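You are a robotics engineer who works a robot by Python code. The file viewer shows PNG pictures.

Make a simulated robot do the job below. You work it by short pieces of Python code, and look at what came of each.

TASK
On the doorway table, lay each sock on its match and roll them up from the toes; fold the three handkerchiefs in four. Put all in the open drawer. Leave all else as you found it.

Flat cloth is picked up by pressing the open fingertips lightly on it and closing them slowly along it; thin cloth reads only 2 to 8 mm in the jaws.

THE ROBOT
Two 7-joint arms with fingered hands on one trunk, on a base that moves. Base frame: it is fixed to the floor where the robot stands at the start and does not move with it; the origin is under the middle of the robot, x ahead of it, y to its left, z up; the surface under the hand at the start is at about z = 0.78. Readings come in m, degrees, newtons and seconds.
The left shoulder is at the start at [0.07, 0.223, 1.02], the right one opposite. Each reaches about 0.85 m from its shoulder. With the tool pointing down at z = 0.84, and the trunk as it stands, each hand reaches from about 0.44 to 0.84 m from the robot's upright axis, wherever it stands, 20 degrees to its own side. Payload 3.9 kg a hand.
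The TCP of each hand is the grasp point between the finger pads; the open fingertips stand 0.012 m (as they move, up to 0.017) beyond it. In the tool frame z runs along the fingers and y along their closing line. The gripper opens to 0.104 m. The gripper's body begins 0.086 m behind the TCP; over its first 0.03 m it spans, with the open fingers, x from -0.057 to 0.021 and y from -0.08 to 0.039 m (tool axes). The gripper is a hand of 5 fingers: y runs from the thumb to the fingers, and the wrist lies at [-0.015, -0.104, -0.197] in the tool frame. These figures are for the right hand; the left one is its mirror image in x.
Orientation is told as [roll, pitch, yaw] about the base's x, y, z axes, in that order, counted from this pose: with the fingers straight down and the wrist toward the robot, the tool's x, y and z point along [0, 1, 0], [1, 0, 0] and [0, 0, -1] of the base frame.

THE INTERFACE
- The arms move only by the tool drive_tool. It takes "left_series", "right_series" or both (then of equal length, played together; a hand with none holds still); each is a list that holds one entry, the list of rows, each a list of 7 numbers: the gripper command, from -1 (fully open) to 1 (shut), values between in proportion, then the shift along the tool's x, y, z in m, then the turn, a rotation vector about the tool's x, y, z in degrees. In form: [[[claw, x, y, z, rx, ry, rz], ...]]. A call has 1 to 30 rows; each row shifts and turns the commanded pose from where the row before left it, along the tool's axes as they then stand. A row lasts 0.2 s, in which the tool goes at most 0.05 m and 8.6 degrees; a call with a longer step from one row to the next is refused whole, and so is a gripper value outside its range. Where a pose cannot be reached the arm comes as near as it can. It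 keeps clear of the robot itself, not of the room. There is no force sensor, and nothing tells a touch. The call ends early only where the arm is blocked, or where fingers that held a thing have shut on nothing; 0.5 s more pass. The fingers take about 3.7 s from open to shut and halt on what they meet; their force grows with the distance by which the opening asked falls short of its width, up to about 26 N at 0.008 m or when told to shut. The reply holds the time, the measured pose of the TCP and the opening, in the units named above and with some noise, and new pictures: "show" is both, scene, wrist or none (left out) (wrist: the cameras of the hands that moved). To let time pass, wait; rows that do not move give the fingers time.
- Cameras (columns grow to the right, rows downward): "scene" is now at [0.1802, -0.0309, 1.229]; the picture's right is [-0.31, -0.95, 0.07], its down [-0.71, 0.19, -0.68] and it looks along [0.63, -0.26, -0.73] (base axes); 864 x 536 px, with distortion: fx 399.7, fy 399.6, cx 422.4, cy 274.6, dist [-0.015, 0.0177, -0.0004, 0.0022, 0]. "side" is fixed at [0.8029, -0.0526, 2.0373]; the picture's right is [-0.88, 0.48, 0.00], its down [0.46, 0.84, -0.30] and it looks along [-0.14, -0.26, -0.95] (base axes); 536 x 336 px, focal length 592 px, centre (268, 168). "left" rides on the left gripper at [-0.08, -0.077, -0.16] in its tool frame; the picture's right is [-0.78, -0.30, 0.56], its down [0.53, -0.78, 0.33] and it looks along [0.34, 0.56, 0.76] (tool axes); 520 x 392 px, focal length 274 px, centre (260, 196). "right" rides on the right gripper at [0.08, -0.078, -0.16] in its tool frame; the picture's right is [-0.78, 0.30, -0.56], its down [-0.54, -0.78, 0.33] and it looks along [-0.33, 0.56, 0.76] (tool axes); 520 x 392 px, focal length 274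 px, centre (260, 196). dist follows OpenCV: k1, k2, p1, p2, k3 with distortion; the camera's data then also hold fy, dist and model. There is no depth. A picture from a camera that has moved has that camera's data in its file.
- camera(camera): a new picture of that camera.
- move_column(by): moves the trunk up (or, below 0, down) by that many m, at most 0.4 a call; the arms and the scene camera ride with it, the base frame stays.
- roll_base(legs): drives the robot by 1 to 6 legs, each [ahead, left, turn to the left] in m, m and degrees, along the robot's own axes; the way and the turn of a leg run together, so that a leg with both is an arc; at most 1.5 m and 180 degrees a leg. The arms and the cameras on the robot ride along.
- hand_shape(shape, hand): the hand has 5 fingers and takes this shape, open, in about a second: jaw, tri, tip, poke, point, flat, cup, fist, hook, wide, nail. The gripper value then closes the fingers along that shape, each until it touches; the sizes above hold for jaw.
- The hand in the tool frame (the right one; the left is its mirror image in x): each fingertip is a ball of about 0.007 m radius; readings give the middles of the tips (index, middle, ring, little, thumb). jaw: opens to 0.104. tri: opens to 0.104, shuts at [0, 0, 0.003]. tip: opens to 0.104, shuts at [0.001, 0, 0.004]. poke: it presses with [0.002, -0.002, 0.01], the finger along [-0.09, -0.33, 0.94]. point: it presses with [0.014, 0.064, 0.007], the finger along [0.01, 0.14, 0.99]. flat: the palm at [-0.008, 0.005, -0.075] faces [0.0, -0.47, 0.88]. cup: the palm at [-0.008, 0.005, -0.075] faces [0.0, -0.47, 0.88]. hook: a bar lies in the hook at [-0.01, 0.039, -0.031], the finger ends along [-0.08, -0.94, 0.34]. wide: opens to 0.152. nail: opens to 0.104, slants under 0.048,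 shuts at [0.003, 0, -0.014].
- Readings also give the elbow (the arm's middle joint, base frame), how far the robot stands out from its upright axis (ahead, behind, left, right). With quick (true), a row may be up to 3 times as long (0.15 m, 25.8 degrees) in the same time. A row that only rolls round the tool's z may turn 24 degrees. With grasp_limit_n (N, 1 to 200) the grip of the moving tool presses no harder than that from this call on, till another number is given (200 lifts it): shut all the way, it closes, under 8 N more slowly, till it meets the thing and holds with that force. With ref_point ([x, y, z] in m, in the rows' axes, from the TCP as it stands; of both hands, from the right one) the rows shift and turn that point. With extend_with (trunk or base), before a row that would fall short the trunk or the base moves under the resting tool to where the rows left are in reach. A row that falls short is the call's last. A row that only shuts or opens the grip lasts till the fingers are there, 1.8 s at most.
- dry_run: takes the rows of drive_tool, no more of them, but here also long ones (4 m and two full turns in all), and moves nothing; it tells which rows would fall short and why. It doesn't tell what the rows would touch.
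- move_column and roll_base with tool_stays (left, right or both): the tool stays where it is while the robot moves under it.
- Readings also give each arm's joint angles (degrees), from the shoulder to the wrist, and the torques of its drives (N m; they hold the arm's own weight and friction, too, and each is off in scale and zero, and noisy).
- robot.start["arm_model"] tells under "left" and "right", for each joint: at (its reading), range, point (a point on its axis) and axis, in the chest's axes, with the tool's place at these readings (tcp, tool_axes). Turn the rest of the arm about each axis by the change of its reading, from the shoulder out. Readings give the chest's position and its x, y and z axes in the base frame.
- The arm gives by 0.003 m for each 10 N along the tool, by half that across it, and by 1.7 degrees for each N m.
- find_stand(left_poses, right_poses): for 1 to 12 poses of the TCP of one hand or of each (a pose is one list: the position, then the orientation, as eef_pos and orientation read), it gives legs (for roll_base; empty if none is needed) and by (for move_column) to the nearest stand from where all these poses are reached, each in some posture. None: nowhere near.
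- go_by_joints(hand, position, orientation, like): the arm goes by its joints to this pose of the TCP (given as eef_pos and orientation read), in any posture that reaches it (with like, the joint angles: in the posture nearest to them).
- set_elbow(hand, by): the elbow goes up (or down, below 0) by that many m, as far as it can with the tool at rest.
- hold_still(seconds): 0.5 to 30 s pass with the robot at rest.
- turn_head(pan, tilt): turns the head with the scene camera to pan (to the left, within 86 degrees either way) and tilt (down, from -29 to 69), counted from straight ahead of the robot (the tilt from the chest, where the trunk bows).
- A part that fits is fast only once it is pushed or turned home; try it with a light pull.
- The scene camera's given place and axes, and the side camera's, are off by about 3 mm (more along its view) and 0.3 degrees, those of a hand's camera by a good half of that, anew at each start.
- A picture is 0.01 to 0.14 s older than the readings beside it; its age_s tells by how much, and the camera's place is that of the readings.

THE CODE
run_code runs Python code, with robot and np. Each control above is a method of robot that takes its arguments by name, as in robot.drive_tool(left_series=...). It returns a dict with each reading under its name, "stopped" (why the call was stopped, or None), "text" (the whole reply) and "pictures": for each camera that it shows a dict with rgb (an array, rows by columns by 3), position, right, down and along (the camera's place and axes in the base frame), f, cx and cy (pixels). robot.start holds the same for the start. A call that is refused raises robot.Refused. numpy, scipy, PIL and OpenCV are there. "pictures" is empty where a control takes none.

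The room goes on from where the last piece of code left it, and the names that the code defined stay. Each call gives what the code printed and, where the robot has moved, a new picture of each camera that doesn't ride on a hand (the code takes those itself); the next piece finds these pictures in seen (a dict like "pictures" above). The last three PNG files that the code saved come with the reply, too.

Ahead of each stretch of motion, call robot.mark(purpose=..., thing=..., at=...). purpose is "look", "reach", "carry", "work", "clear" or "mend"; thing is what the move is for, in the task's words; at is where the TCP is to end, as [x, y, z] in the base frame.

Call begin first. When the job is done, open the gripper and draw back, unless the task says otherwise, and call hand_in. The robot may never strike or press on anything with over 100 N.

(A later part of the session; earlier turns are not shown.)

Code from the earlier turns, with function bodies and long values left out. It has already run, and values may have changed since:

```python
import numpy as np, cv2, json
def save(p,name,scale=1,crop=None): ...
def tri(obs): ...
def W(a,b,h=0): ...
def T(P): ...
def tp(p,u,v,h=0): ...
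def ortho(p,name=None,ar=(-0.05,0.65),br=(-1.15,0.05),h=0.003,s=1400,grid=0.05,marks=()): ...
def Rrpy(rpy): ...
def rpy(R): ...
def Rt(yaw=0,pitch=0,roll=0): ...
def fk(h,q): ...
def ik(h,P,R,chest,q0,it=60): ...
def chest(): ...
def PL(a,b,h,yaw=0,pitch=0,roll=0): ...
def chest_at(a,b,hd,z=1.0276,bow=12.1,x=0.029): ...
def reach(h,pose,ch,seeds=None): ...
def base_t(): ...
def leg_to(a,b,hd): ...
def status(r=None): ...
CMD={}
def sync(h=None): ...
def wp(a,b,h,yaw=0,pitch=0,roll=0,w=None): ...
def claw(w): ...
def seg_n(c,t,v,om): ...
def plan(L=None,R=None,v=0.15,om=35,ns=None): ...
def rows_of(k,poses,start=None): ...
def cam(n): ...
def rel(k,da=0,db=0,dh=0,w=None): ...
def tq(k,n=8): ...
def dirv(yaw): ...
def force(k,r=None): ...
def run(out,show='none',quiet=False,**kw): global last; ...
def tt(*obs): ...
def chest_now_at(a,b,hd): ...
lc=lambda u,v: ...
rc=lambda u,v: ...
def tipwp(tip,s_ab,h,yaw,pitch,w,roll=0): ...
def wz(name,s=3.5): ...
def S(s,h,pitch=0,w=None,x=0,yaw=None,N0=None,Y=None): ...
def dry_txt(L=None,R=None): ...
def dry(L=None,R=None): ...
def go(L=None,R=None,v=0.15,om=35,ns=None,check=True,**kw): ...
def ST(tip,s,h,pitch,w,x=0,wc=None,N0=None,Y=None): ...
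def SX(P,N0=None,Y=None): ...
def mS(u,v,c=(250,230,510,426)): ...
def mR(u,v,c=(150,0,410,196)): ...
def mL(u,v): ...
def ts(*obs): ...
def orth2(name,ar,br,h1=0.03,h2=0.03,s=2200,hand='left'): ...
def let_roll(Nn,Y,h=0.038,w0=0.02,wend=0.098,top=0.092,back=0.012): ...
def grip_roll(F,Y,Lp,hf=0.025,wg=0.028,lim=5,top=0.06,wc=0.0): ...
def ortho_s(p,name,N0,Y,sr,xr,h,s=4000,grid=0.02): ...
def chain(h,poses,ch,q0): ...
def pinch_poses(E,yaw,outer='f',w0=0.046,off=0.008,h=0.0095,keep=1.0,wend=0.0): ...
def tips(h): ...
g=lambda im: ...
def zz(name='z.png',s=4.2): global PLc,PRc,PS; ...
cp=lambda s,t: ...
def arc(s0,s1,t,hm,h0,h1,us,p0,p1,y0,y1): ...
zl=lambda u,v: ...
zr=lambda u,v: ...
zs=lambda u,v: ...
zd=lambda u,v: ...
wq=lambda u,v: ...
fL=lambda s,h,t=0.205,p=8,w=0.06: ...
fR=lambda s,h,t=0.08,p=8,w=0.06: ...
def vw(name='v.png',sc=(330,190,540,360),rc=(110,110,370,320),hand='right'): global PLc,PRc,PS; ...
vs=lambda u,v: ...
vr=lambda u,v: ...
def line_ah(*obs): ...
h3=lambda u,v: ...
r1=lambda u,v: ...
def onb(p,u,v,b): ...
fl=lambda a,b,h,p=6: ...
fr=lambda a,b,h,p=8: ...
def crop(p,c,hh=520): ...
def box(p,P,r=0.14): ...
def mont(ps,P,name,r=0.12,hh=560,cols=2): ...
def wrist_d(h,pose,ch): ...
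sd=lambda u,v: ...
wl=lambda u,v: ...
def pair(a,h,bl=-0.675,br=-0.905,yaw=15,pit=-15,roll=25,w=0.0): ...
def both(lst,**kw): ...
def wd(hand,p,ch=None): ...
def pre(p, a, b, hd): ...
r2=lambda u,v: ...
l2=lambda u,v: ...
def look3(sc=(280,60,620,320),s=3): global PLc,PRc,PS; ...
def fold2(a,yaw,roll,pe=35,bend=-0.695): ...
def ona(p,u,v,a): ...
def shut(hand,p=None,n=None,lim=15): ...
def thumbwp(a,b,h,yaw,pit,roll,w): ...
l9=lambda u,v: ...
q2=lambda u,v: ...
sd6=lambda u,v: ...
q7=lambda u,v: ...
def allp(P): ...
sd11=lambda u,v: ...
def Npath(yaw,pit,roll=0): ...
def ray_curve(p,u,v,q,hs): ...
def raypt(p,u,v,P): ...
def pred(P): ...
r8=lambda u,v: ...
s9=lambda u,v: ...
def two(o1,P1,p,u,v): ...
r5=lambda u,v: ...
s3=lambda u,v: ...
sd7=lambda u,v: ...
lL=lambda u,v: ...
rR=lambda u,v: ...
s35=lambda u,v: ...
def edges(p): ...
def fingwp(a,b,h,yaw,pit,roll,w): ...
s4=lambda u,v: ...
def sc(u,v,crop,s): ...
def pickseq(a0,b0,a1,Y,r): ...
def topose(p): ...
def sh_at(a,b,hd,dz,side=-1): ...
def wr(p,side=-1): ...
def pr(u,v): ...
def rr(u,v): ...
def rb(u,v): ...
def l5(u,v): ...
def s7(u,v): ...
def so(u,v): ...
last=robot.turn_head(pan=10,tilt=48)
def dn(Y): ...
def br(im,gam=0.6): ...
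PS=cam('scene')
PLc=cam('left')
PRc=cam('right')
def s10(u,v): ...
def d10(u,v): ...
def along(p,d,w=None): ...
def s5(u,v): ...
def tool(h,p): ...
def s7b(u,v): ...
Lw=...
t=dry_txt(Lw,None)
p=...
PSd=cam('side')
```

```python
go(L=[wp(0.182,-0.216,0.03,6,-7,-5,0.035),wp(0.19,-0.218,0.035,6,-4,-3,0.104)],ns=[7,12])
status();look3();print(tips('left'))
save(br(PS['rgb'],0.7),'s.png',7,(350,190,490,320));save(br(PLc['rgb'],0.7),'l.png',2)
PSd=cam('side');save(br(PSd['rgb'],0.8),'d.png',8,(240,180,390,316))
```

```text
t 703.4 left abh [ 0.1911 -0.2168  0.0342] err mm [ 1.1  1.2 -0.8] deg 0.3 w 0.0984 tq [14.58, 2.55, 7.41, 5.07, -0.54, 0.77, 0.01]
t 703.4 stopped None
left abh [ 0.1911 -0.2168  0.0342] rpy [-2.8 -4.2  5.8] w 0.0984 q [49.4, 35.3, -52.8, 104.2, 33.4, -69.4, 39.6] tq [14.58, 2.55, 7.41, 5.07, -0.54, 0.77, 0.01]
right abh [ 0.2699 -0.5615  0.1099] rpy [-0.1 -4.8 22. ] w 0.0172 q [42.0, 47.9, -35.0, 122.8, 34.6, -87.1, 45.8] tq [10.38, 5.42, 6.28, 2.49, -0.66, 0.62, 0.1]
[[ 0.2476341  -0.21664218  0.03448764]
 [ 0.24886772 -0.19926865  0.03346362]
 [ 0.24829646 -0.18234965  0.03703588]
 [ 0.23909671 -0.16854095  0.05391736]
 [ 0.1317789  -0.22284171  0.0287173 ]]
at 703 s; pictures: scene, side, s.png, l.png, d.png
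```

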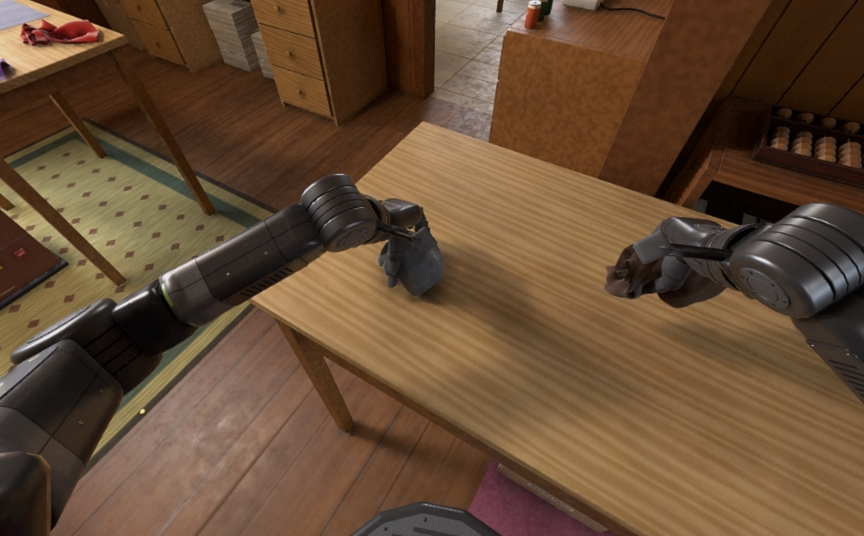

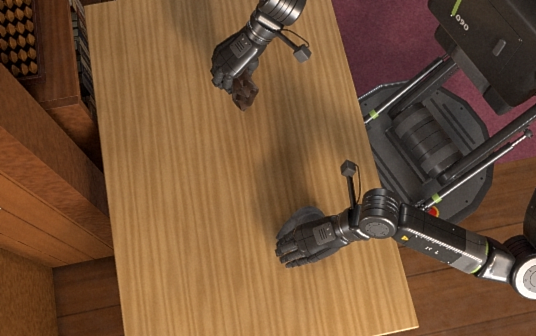

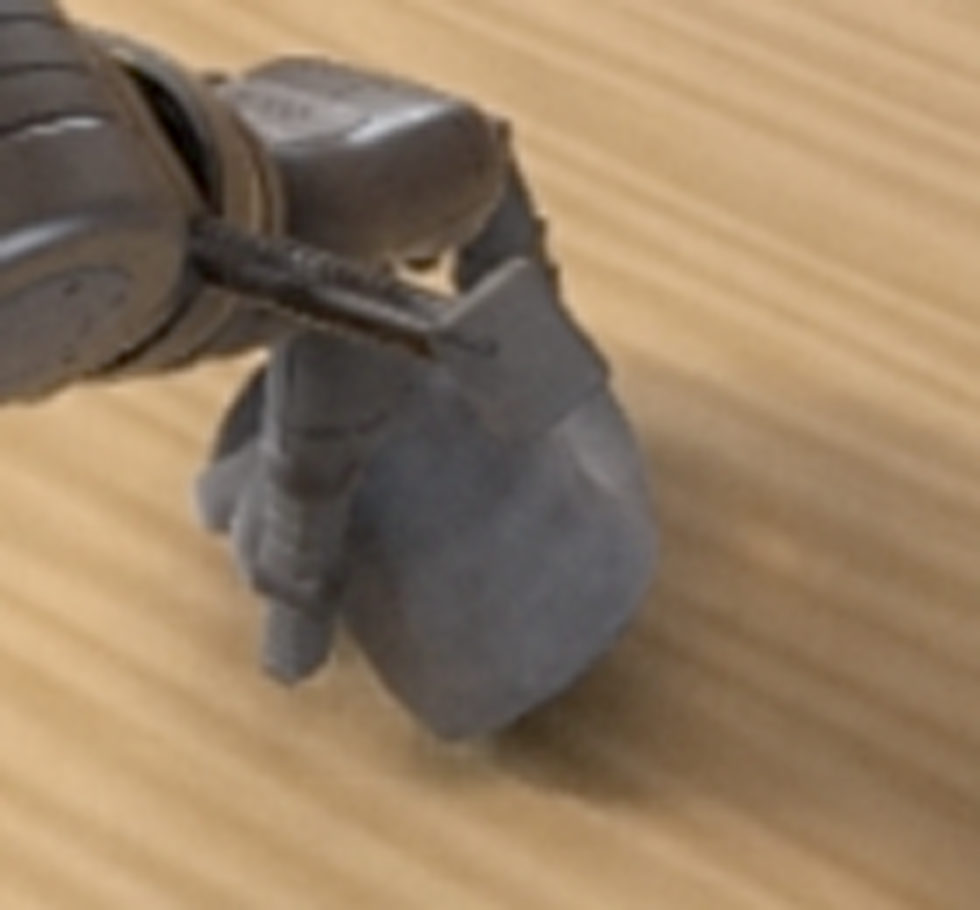

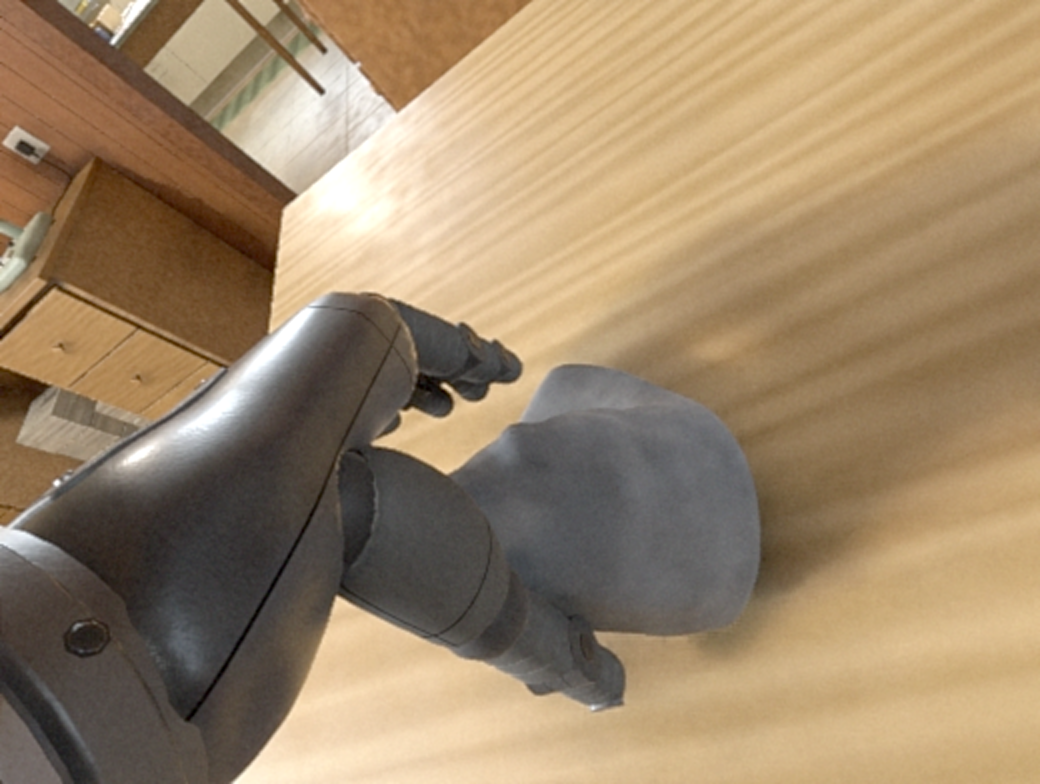

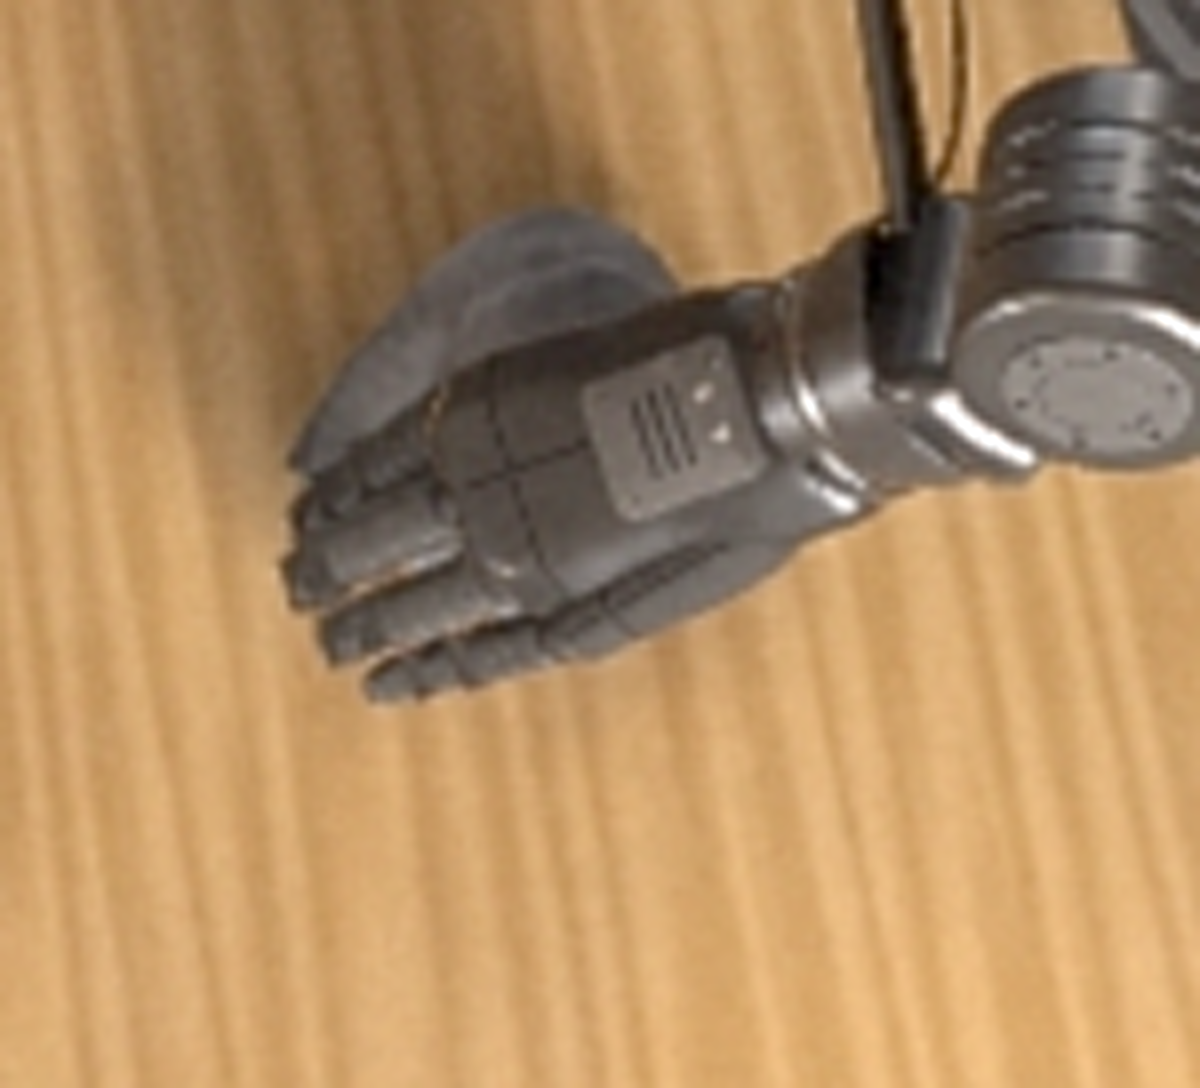

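```python
def s7c(u,v): return (PS,350+u/7,190+v/7)
def d8(u,v): return (PSd,240+u/8,180+v/8)
print('near right');tt(s7c(460,740),l2(733,625))
print('right rim');tt(s7c(655,545),l2(745,450),d8(550,205))
print('far bulge');tt(l2(560,366),d8(292,462))
print('dent');tt(s7c(600,480),l2(640,408))
print('left low',[np.round(tp(*s7c(205,510),h),3) for h in (0.01,0.03,0.05)])
print('left top',[np.round(tp(*s7c(225,420),h),3) for h in (0.03,0.05,0.07)])
print('cuff fold',[np.round(tp(*s7c(240,560),h),3) for h in (0.005,0.02,0.04)])
save(br(PLc['rgb'],0.6),'l.png',6,(215,170,390,360))
save(br(PRc['rgb'],0.7),'r.png',2)
```

```text
near right
[ 0.1366 -0.2625  0.0138] [0. 0.]
right rim
[ 0.1724 -0.2871  0.0564] [7.1 5.6 5.1]
far bulge
[ 0.2487 -0.2353  0.019 ] [0.6 0.6]
dent
[ 0.1909 -0.2683  0.0561] [0. 0.]
left low [array([ 0.166, -0.169,  0.01 ]), array([ 0.153, -0.18 ,  0.03 ]), array([ 0.141, -0.191,  0.05 ])]
left top [array([ 0.18 , -0.168,  0.03 ]), array([ 0.166, -0.179,  0.05 ]), array([ 0.153, -0.191,  0.07 ])]
cuff fold [array([ 0.16 , -0.183,  0.005]), array([ 0.151, -0.191,  0.02 ]), array([ 0.139, -0.201,  0.04 ])]
at 703 s; pictures: l.png, r.png
```

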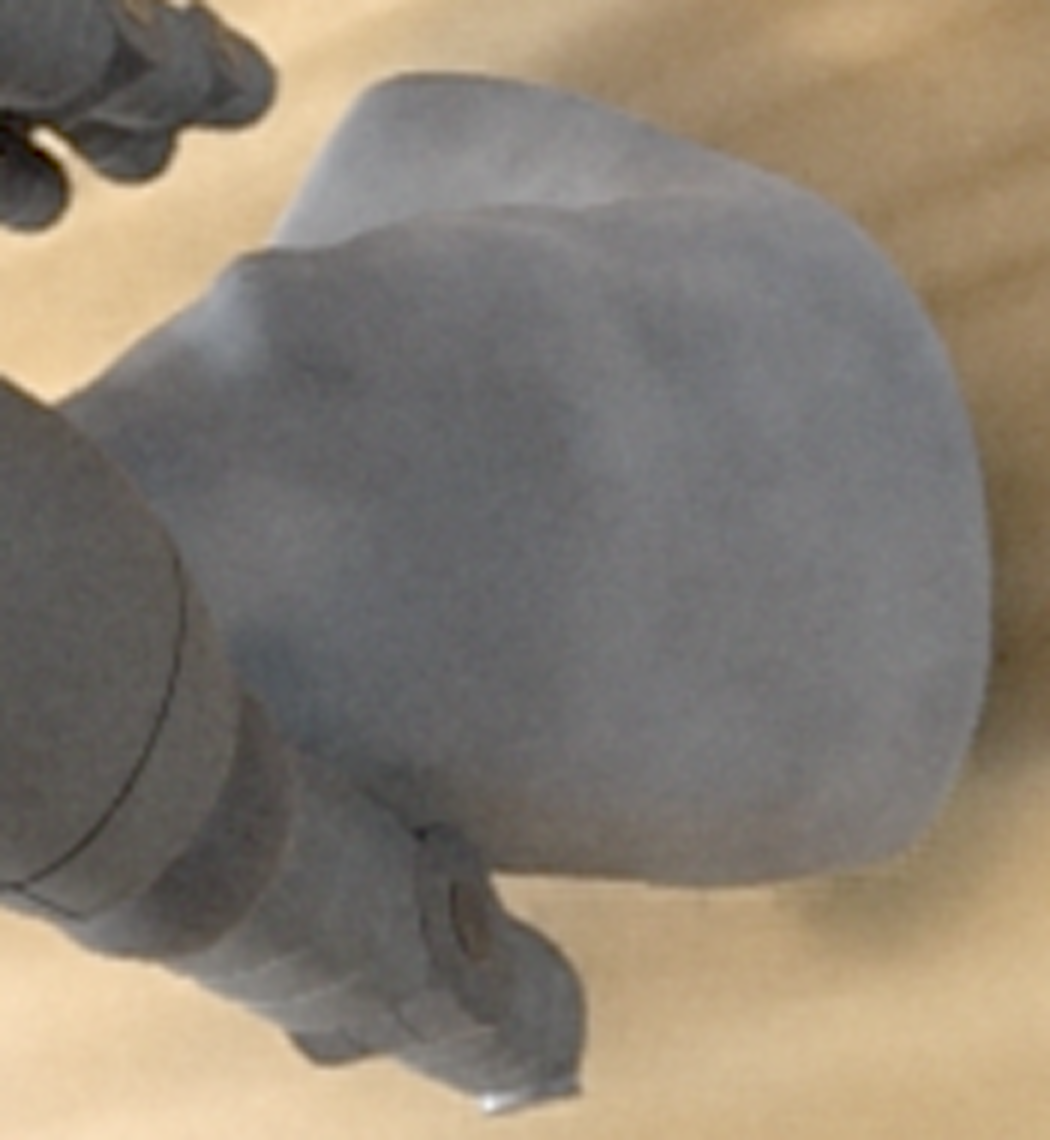

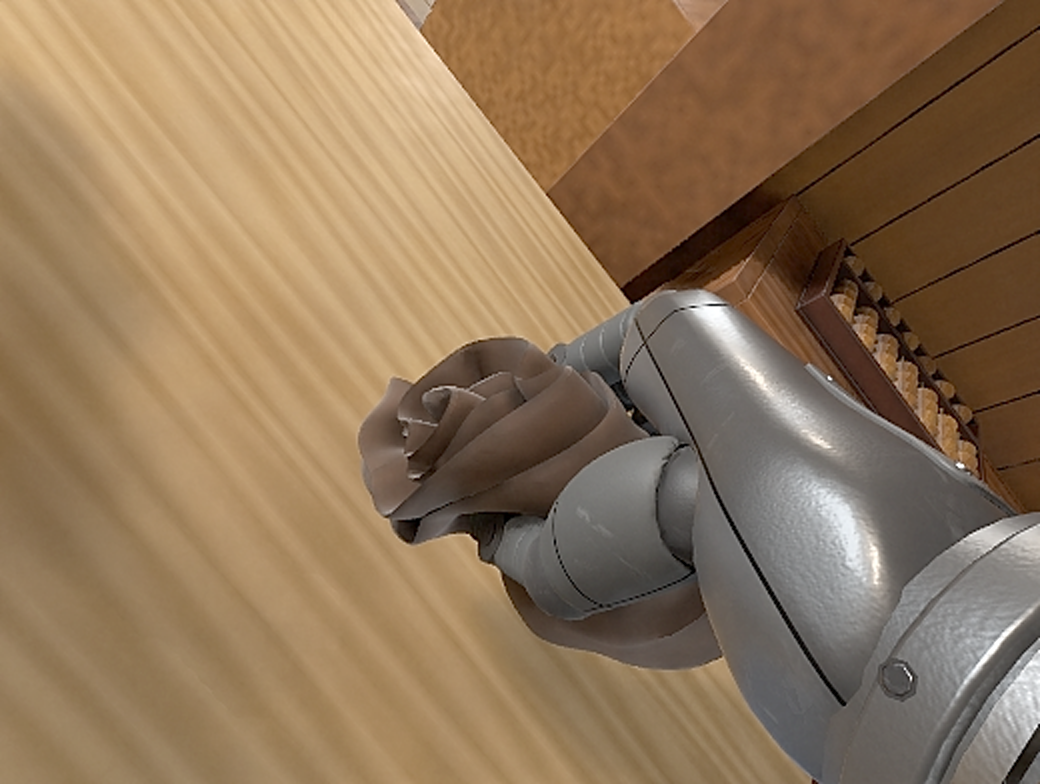

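```python
Gp=wp(0.191,-0.228,0.0165,14,-2,0,0.104)
robot.mark(purpose='reach',thing='grey sock roll',at=[float(x) for x in Gp[0]])
go(L=[wp(0.191,-0.226,0.03,13,-2,-1,0.104),Gp],v=0.05)
go(L=[(Gp[0],Gp[1],0.035),(Gp[0],Gp[1],0.0)],ns=[13,5],grasp_limit_n=20)
print(last['left_fingertips'])
robot.mark(purpose='carry',thing='grey sock roll',at=[float(x) for x in W(0.26,-1.03,-0.11)])
go(L=[wp(0.191,-0.228,0.045,14,-3,0,0.0),wp(0.20,-0.25,0.105,14,-5,0,0.0)],v=[0.05,0.1])
status();look3();print(last['left_fingertips'])
save(br(PS['rgb'],0.7),'s.png',6,(350,150,530,310));save(br(PLc['rgb'],0.7),'l.png',2)
PSd=cam('side');save(br(PSd['rgb'],0.8),'d.png',8,(240,160,390,296))
```

```text
t 704.6 left abh [ 0.1921 -0.2275  0.0159] err mm [ 1.1  0.5 -0.6] deg 0.1 w 0.0984 tq [14.33, 1.94, 7.07, 4.95, -0.73, 0.74, 0.0]
t 711.2 left abh [ 0.1921 -0.2269  0.0161] err mm [ 1.1  1.1 -0.4] deg 0.1 w 0.0192 tq [14.33, 1.45, 6.64, 5.13, -0.54, 0.52, -0.01]
[[-0.0064, 0.0167, 0.0043], [0.0107, 0.0172, 0.004], [0.0284, 0.0136, 0.0006], [0.0433, 0.0139, -0.0125], [-0.001, -0.011, 0.0014]]
t 713.3 left abh [ 0.2017 -0.2494  0.1045] err mm [ 1.7  0.6 -0.5] deg 0.2 w 0.016 tq [15.52, 1.07, 7.13, 4.45, -0.74, 0.76, -0.01]
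t 713.3 stopped None
left abh [ 0.2017 -0.2494  0.1045] rpy [ 0.  -4.8 14. ] w 0.016 q [56.4, 26.6, -52.1, 108.0, 27.2, -88.8, 48.8] tq [15.52, 1.07, 7.13, 4.45, -0.74, 0.76, -0.01]
right abh [ 0.2701 -0.5617  0.1099] rpy [-0.1 -4.8 22. ] w 0.0172 q [42.0, 47.9, -35.0, 122.8, 34.6, -87.1, 45.8] tq [10.65, 5.28, 6.55, 2.79, -0.65, 0.59, 0.09]
[[-0.0048, 0.0172, 0.0036], [0.0102, 0.017, 0.0039], [0.0271, 0.0119, 0.0013], [0.0426, 0.0125, -0.0122], [-0.001, -0.011, 0.0014]]
at 715 s; pictures: scene, side, s.png, l.png, d.png
```

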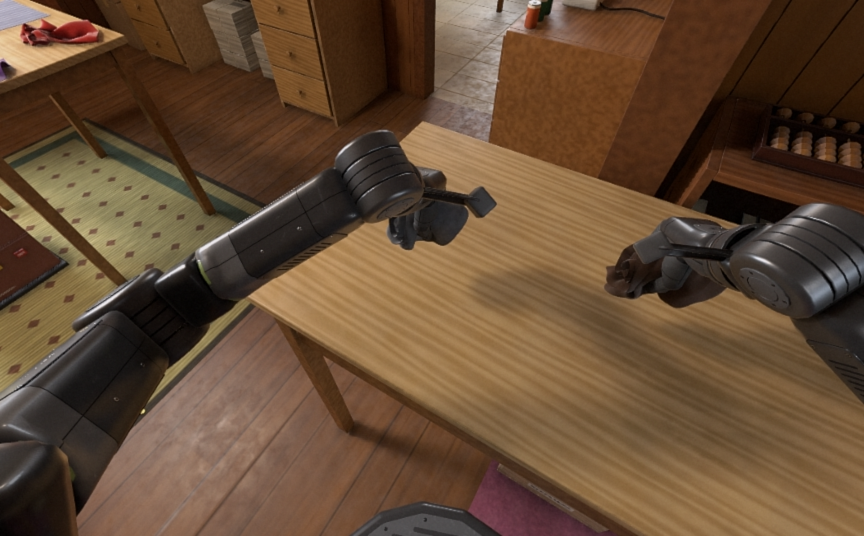

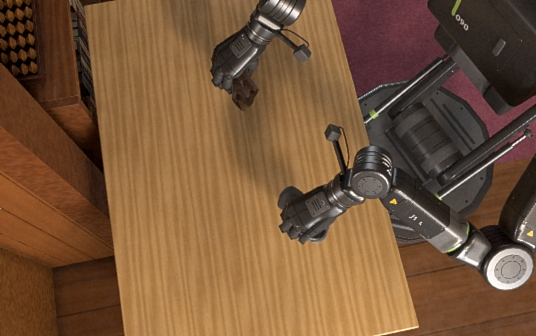

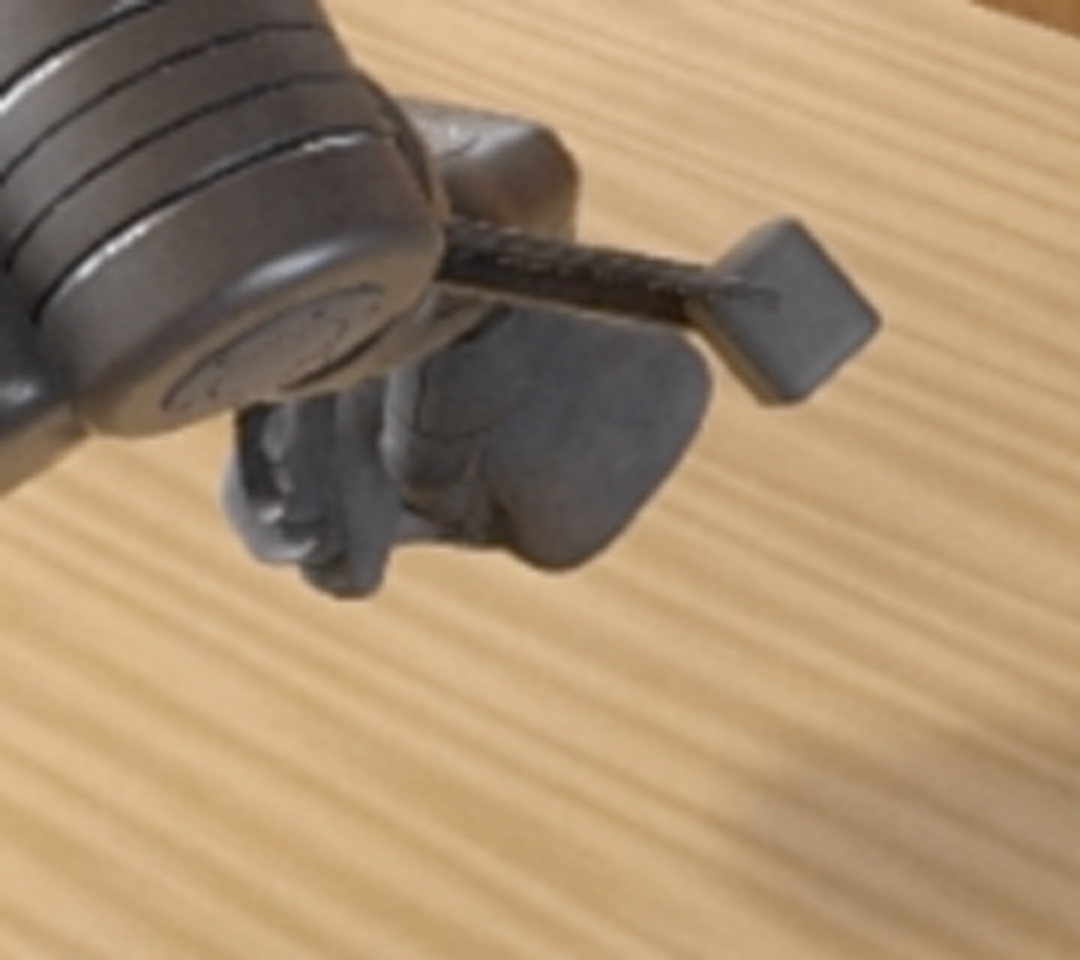

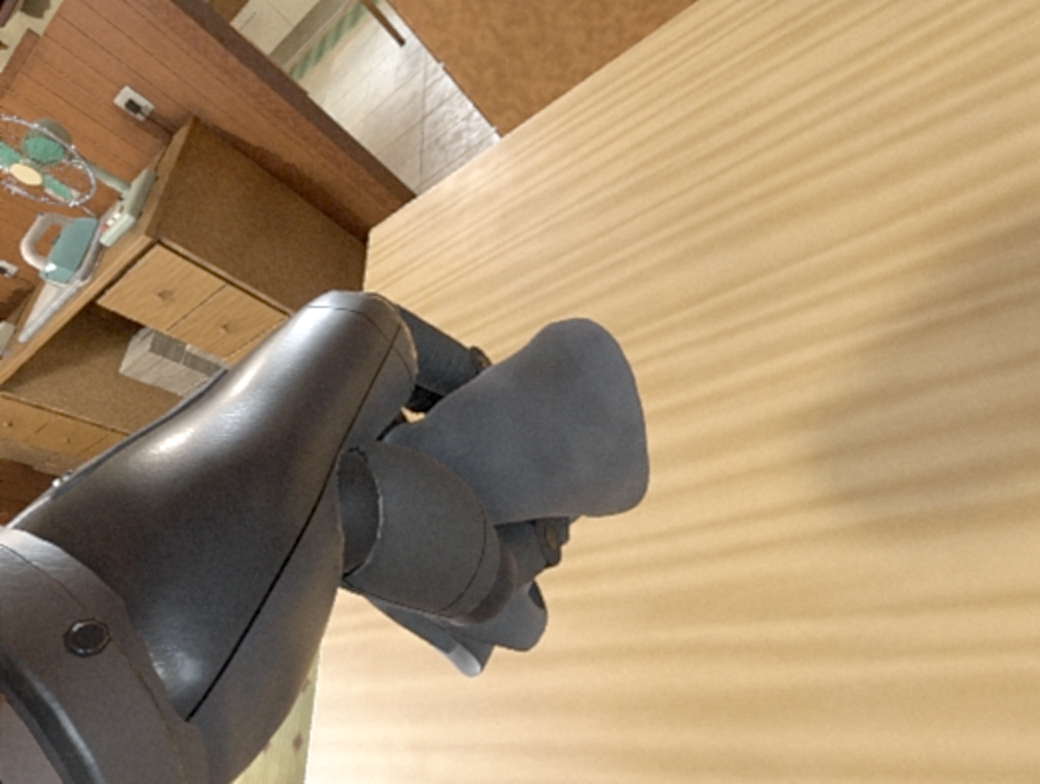

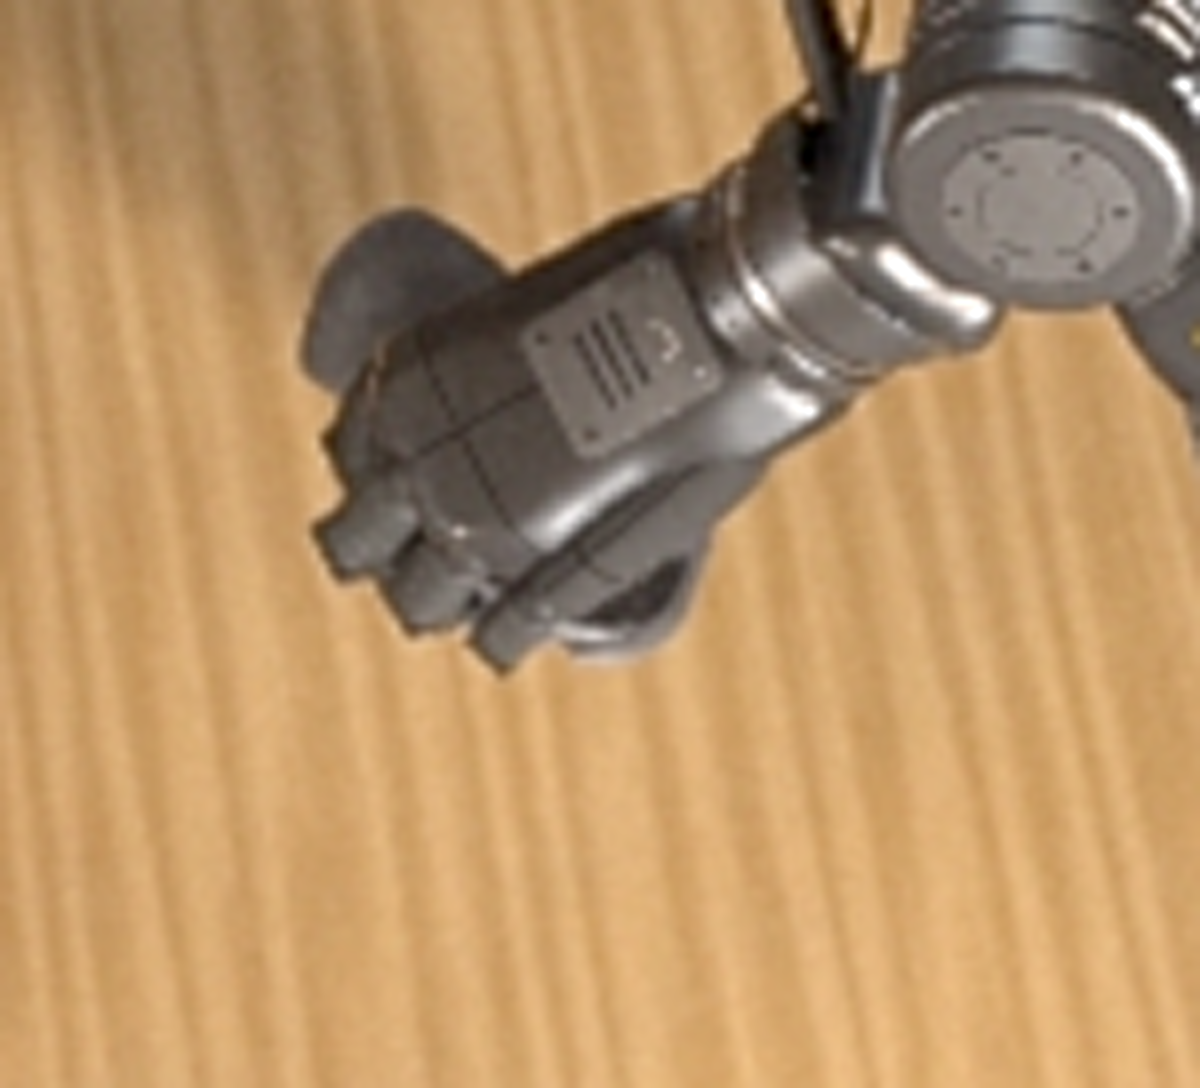

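```python
st1=(-0.262,-0.81,10)
Rp=[wp(0.40,-1.025,0.03,8,-8,0),wp(0.39,-1.028,-0.115,8,-5,0)]
print(dry_txt(None,[pre(p,*st1) for p in Rp]).split('\n')[0][:200])
robot.mark(purpose='carry',thing='the two sock rolls',at=[float(x) for x in W(0.39,-1.028,-0.115)])
last=robot.roll_base(legs=[leg_to(*st1)]);sync();CMD['left'][2]=0.0;CMD['right'][2]=0.0
last=robot.turn_head(pan=-25,tilt=50);sync();CMD['left'][2]=0.0;CMD['right'][2]=0.0
print(base_t()); status()
look3(sc=(330,140,630,400),s=3)
```

```text
every row is in reach
[-0.25925264 -0.80659023 10.1       ]
t 727.1 stopped None
left abh [ 0.2484 -0.6334  0.1041] rpy [ 0.  -4.8  3. ] w 0.016 q [56.4, 26.6, -52.1, 108.0, 27.2, -88.8, 48.9] tq [15.66, 0.7, 7.01, 4.64, -0.74, 0.67, -0.03]
right abh [ 0.2559 -0.9533  0.1098] rpy [-0.1 -4.8 11. ] w 0.016 q [41.9, 47.9, -35.0, 122.8, 34.6, -87.0, 45.8] tq [10.67, 4.77, 6.26, 2.54, -0.68, 0.57, 0.11]
at 727 s; pictures: scene, side, s.png, l.png, r.png
```

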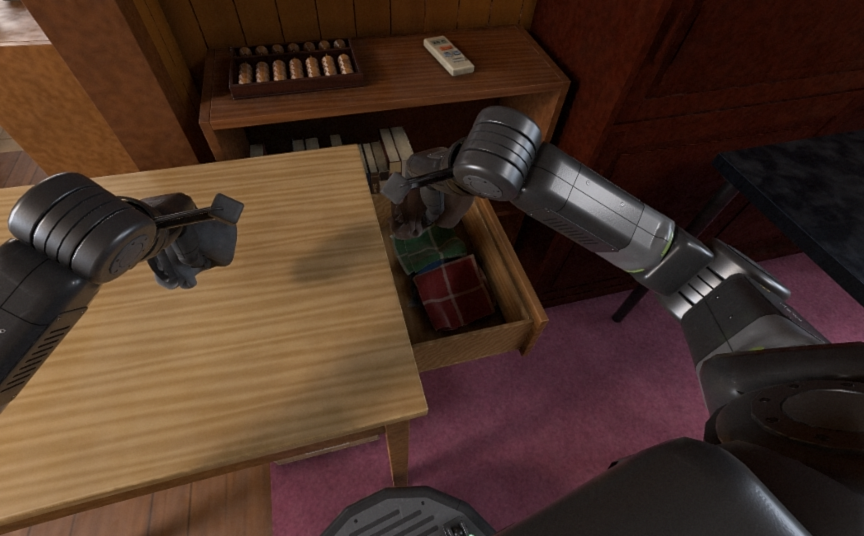

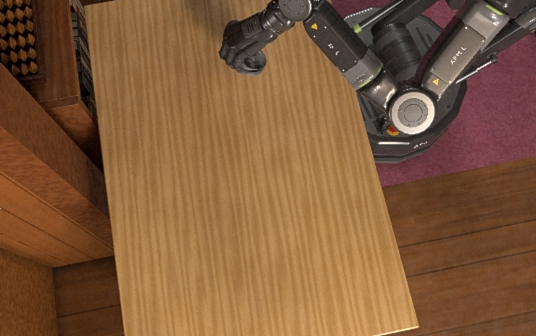

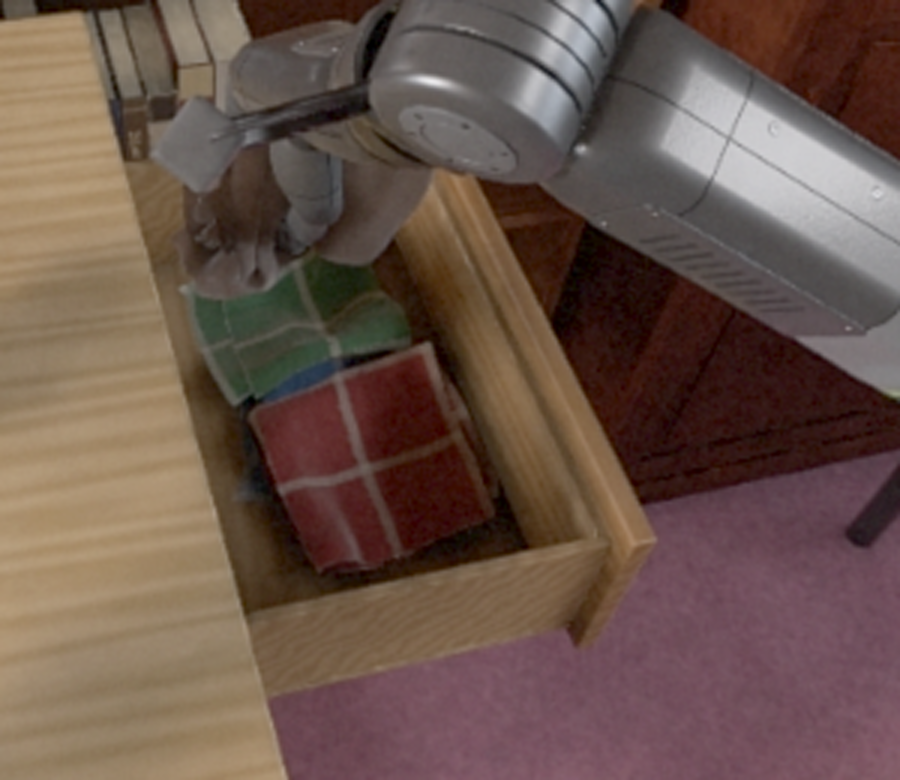

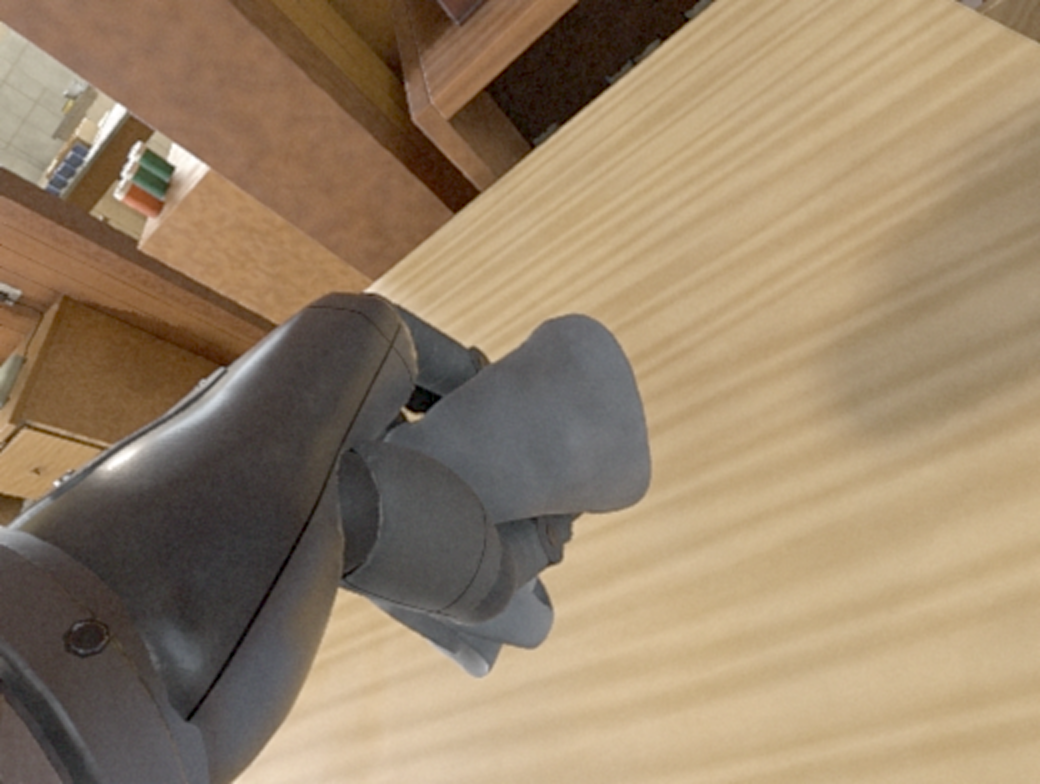

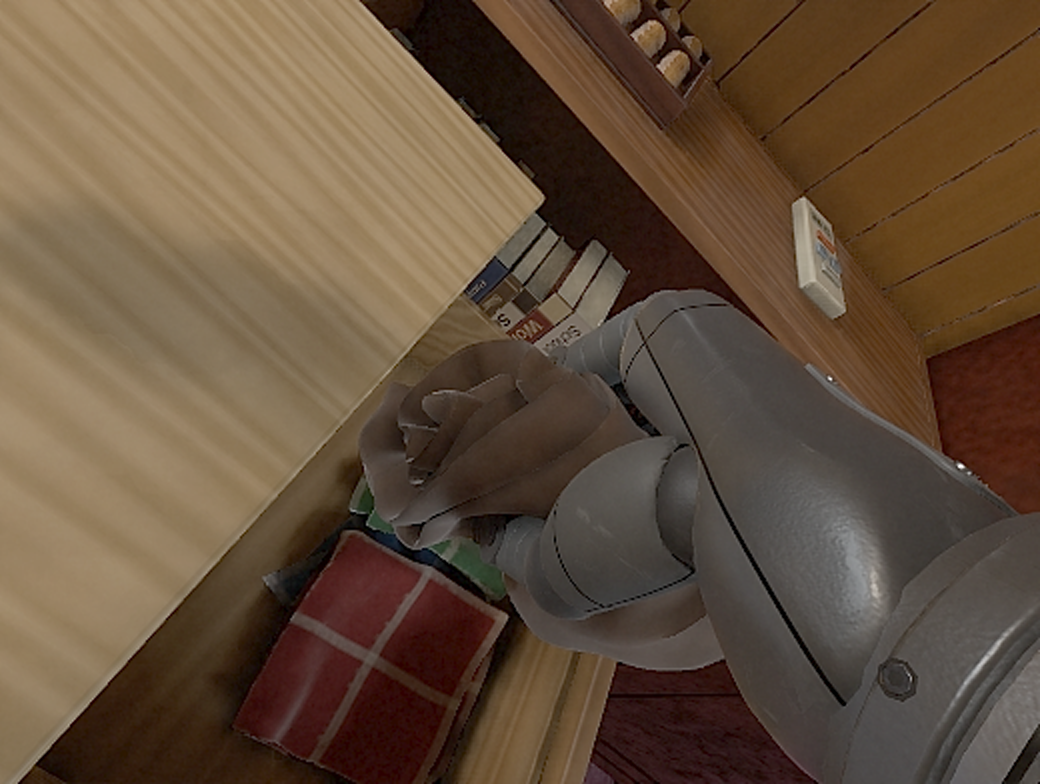

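```python
cr=(330,140,630,400)
rc=tt(sc(365,469,cr,3),r2(369,659));print('corner',tp(PRc,545/2,198/2,0),'front',tp(PS,330+608/3,140+540/3,-0.058))
off=rc[:2]-np.array([0.249,-1.0207]);print('offset',off)
off=np.clip(off,-0.012,0.012)
def wo(a,b,*r): return wp(a+off[0],b+off[1],*r)
Rw=[wo(0.37,-1.012,0.05,9,-7,0,0.0),wo(0.42,-1.026,-0.03,7,-10,0,0.0),wo(0.422,-1.027,-0.068,7,-10,0,0.0),wo(0.402,-1.027,-0.095,7,-8,0,0.0),wo(0.39,-1.027,-0.116,7,-5,0,0.0)]
go(R=Rw,v=[0.14,0.12,0.08,0.05,0.05],om=30)
status();look3(sc=(350,170,590,390),s=4);print(T(last['right_elbow']))
```

```text
[ 0.2465 -1.0177 -0.1304] [0. 0.]
corner [ 0.594  -0.8956  0.    ] front [ 0.1224 -1.1214 -0.058 ]
offset [-0.00250529  0.00301895]
t 731.9 right abh [ 0.3873 -1.0225 -0.1156] err mm [-0.2  1.5  0.4] deg 0.3 w 0.0156 tq [13.31, 5.19, 5.67, 4.41, -0.31, 0.62, 0.14]
t 731.9 stopped None
left abh [ 0.2484 -0.6335  0.1041] rpy [ 0.  -4.8  3. ] w 0.016 q [56.4, 26.6, -52.1, 108.1, 27.2, -88.9, 48.9] tq [15.68, 0.63, 7.07, 4.64, -0.75, 0.68, -0.02]
right abh [ 0.3873 -1.0225 -0.1156] rpy [-0.2 -5.1  6.9] w 0.0156 q [36.6, 35.7, -39.0, 70.9, 26.6, -44.1, 29.8] tq [13.31, 5.19, 5.67, 4.41, -0.31, 0.62, 0.14]
[-0.00513162 -1.17492209  0.125     ]
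at 732 s; pictures: scene, side, s.png, l.png, r.png
```

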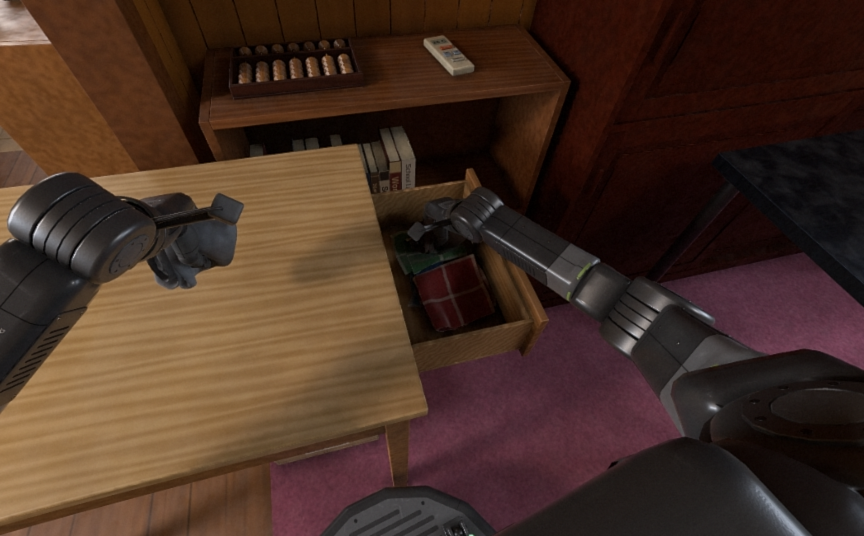

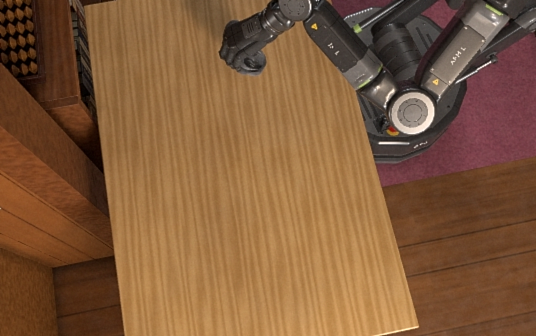

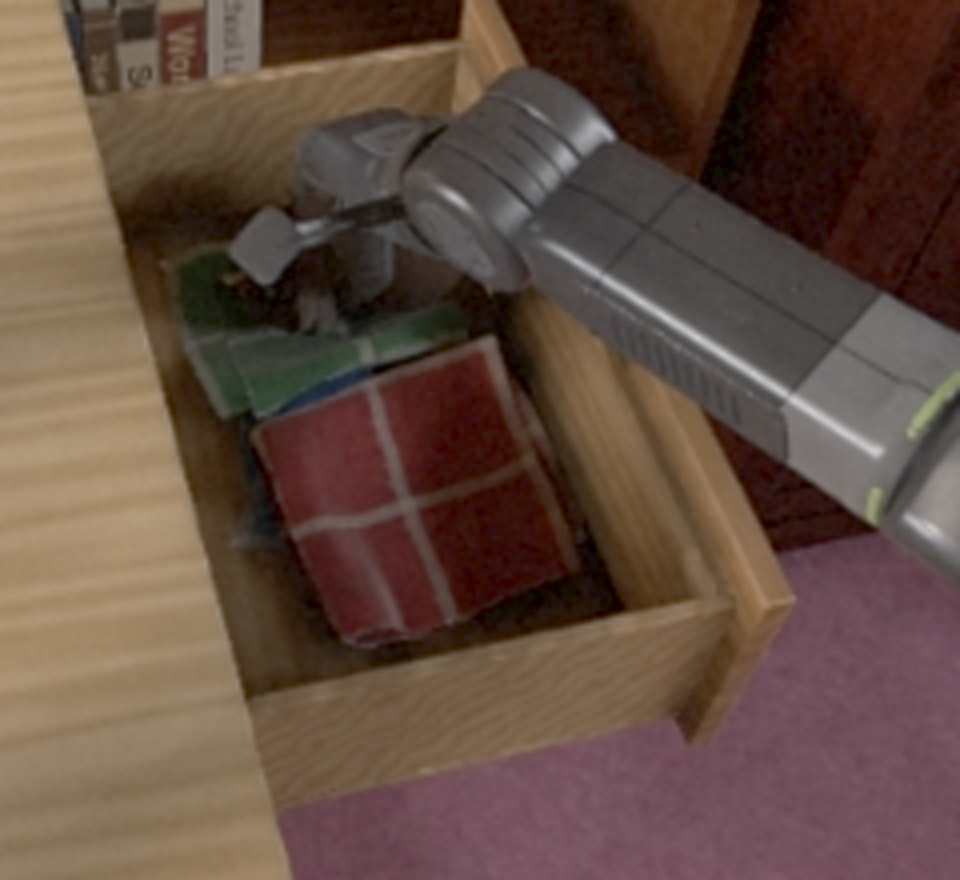

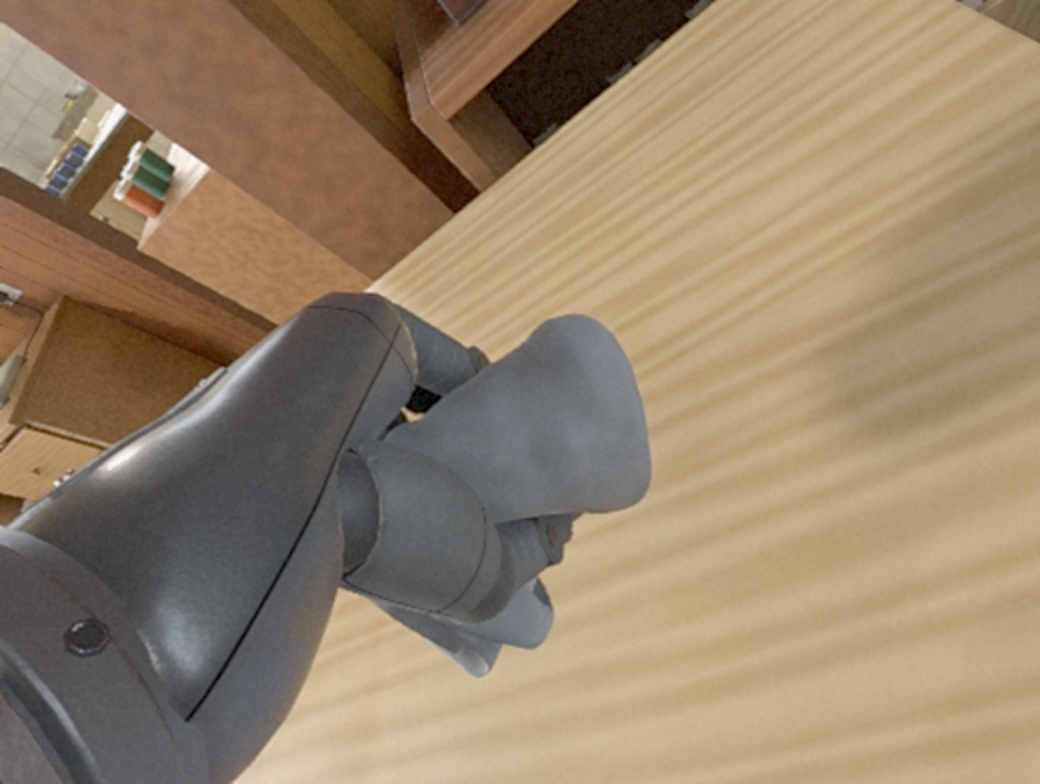

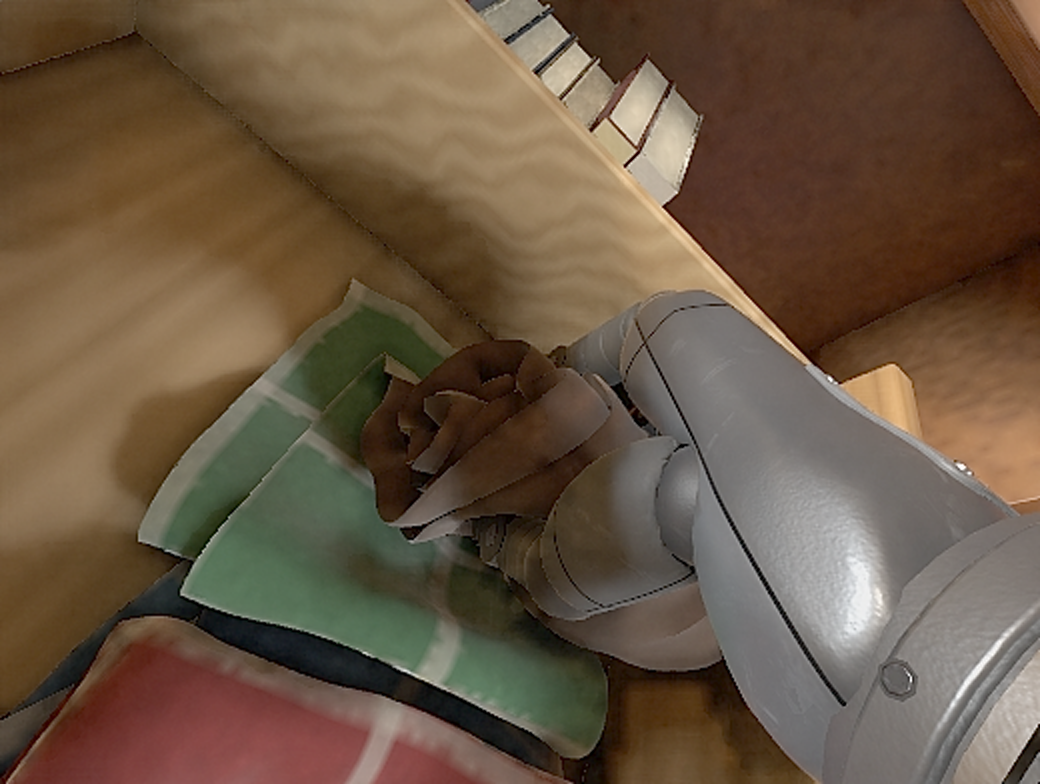

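```python
status()
print(CMD)
look3()
```

```text
t 731.9 stopped None
left abh [ 0.2484 -0.6335  0.1041] rpy [ 0.  -4.8  3. ] w 0.016 q [56.4, 26.6, -52.1, 108.1, 27.2, -88.9, 48.9] tq [15.68, 0.63, 7.07, 4.64, -0.75, 0.68, -0.02]
right abh [ 0.3873 -1.0225 -0.1156] rpy [-0.2 -5.1  6.9] w 0.0156 q [36.6, 35.7, -39.0, 70.9, 26.6, -44.1, 29.8] tq [13.31, 5.19, 5.67, 4.41, -0.31, 0.62, 0.14]
{'left': [array([ 0.5536, -0.6288,  0.8841]), array([[ 0.25038   ,  0.96475221,  0.08101251],
       [ 0.96814764, -0.24950189, -0.02095126],
       [ 0.        ,  0.08367784, -0.99649286]]), 0.0], 'right': [array([ 0.56884324, -1.04310999,  0.664     ]), array([[ 1.82235525e-01,  9.79513326e-01,  8.56963118e-02],
       [ 9.83254908e-01, -1.81542064e-01, -1.58828726e-02],
       [-3.94128562e-18,  8.71557427e-02, -9.96194698e-01]]), 0.0]}
at 732 s; pictures: s.png, l.png, r.png
```

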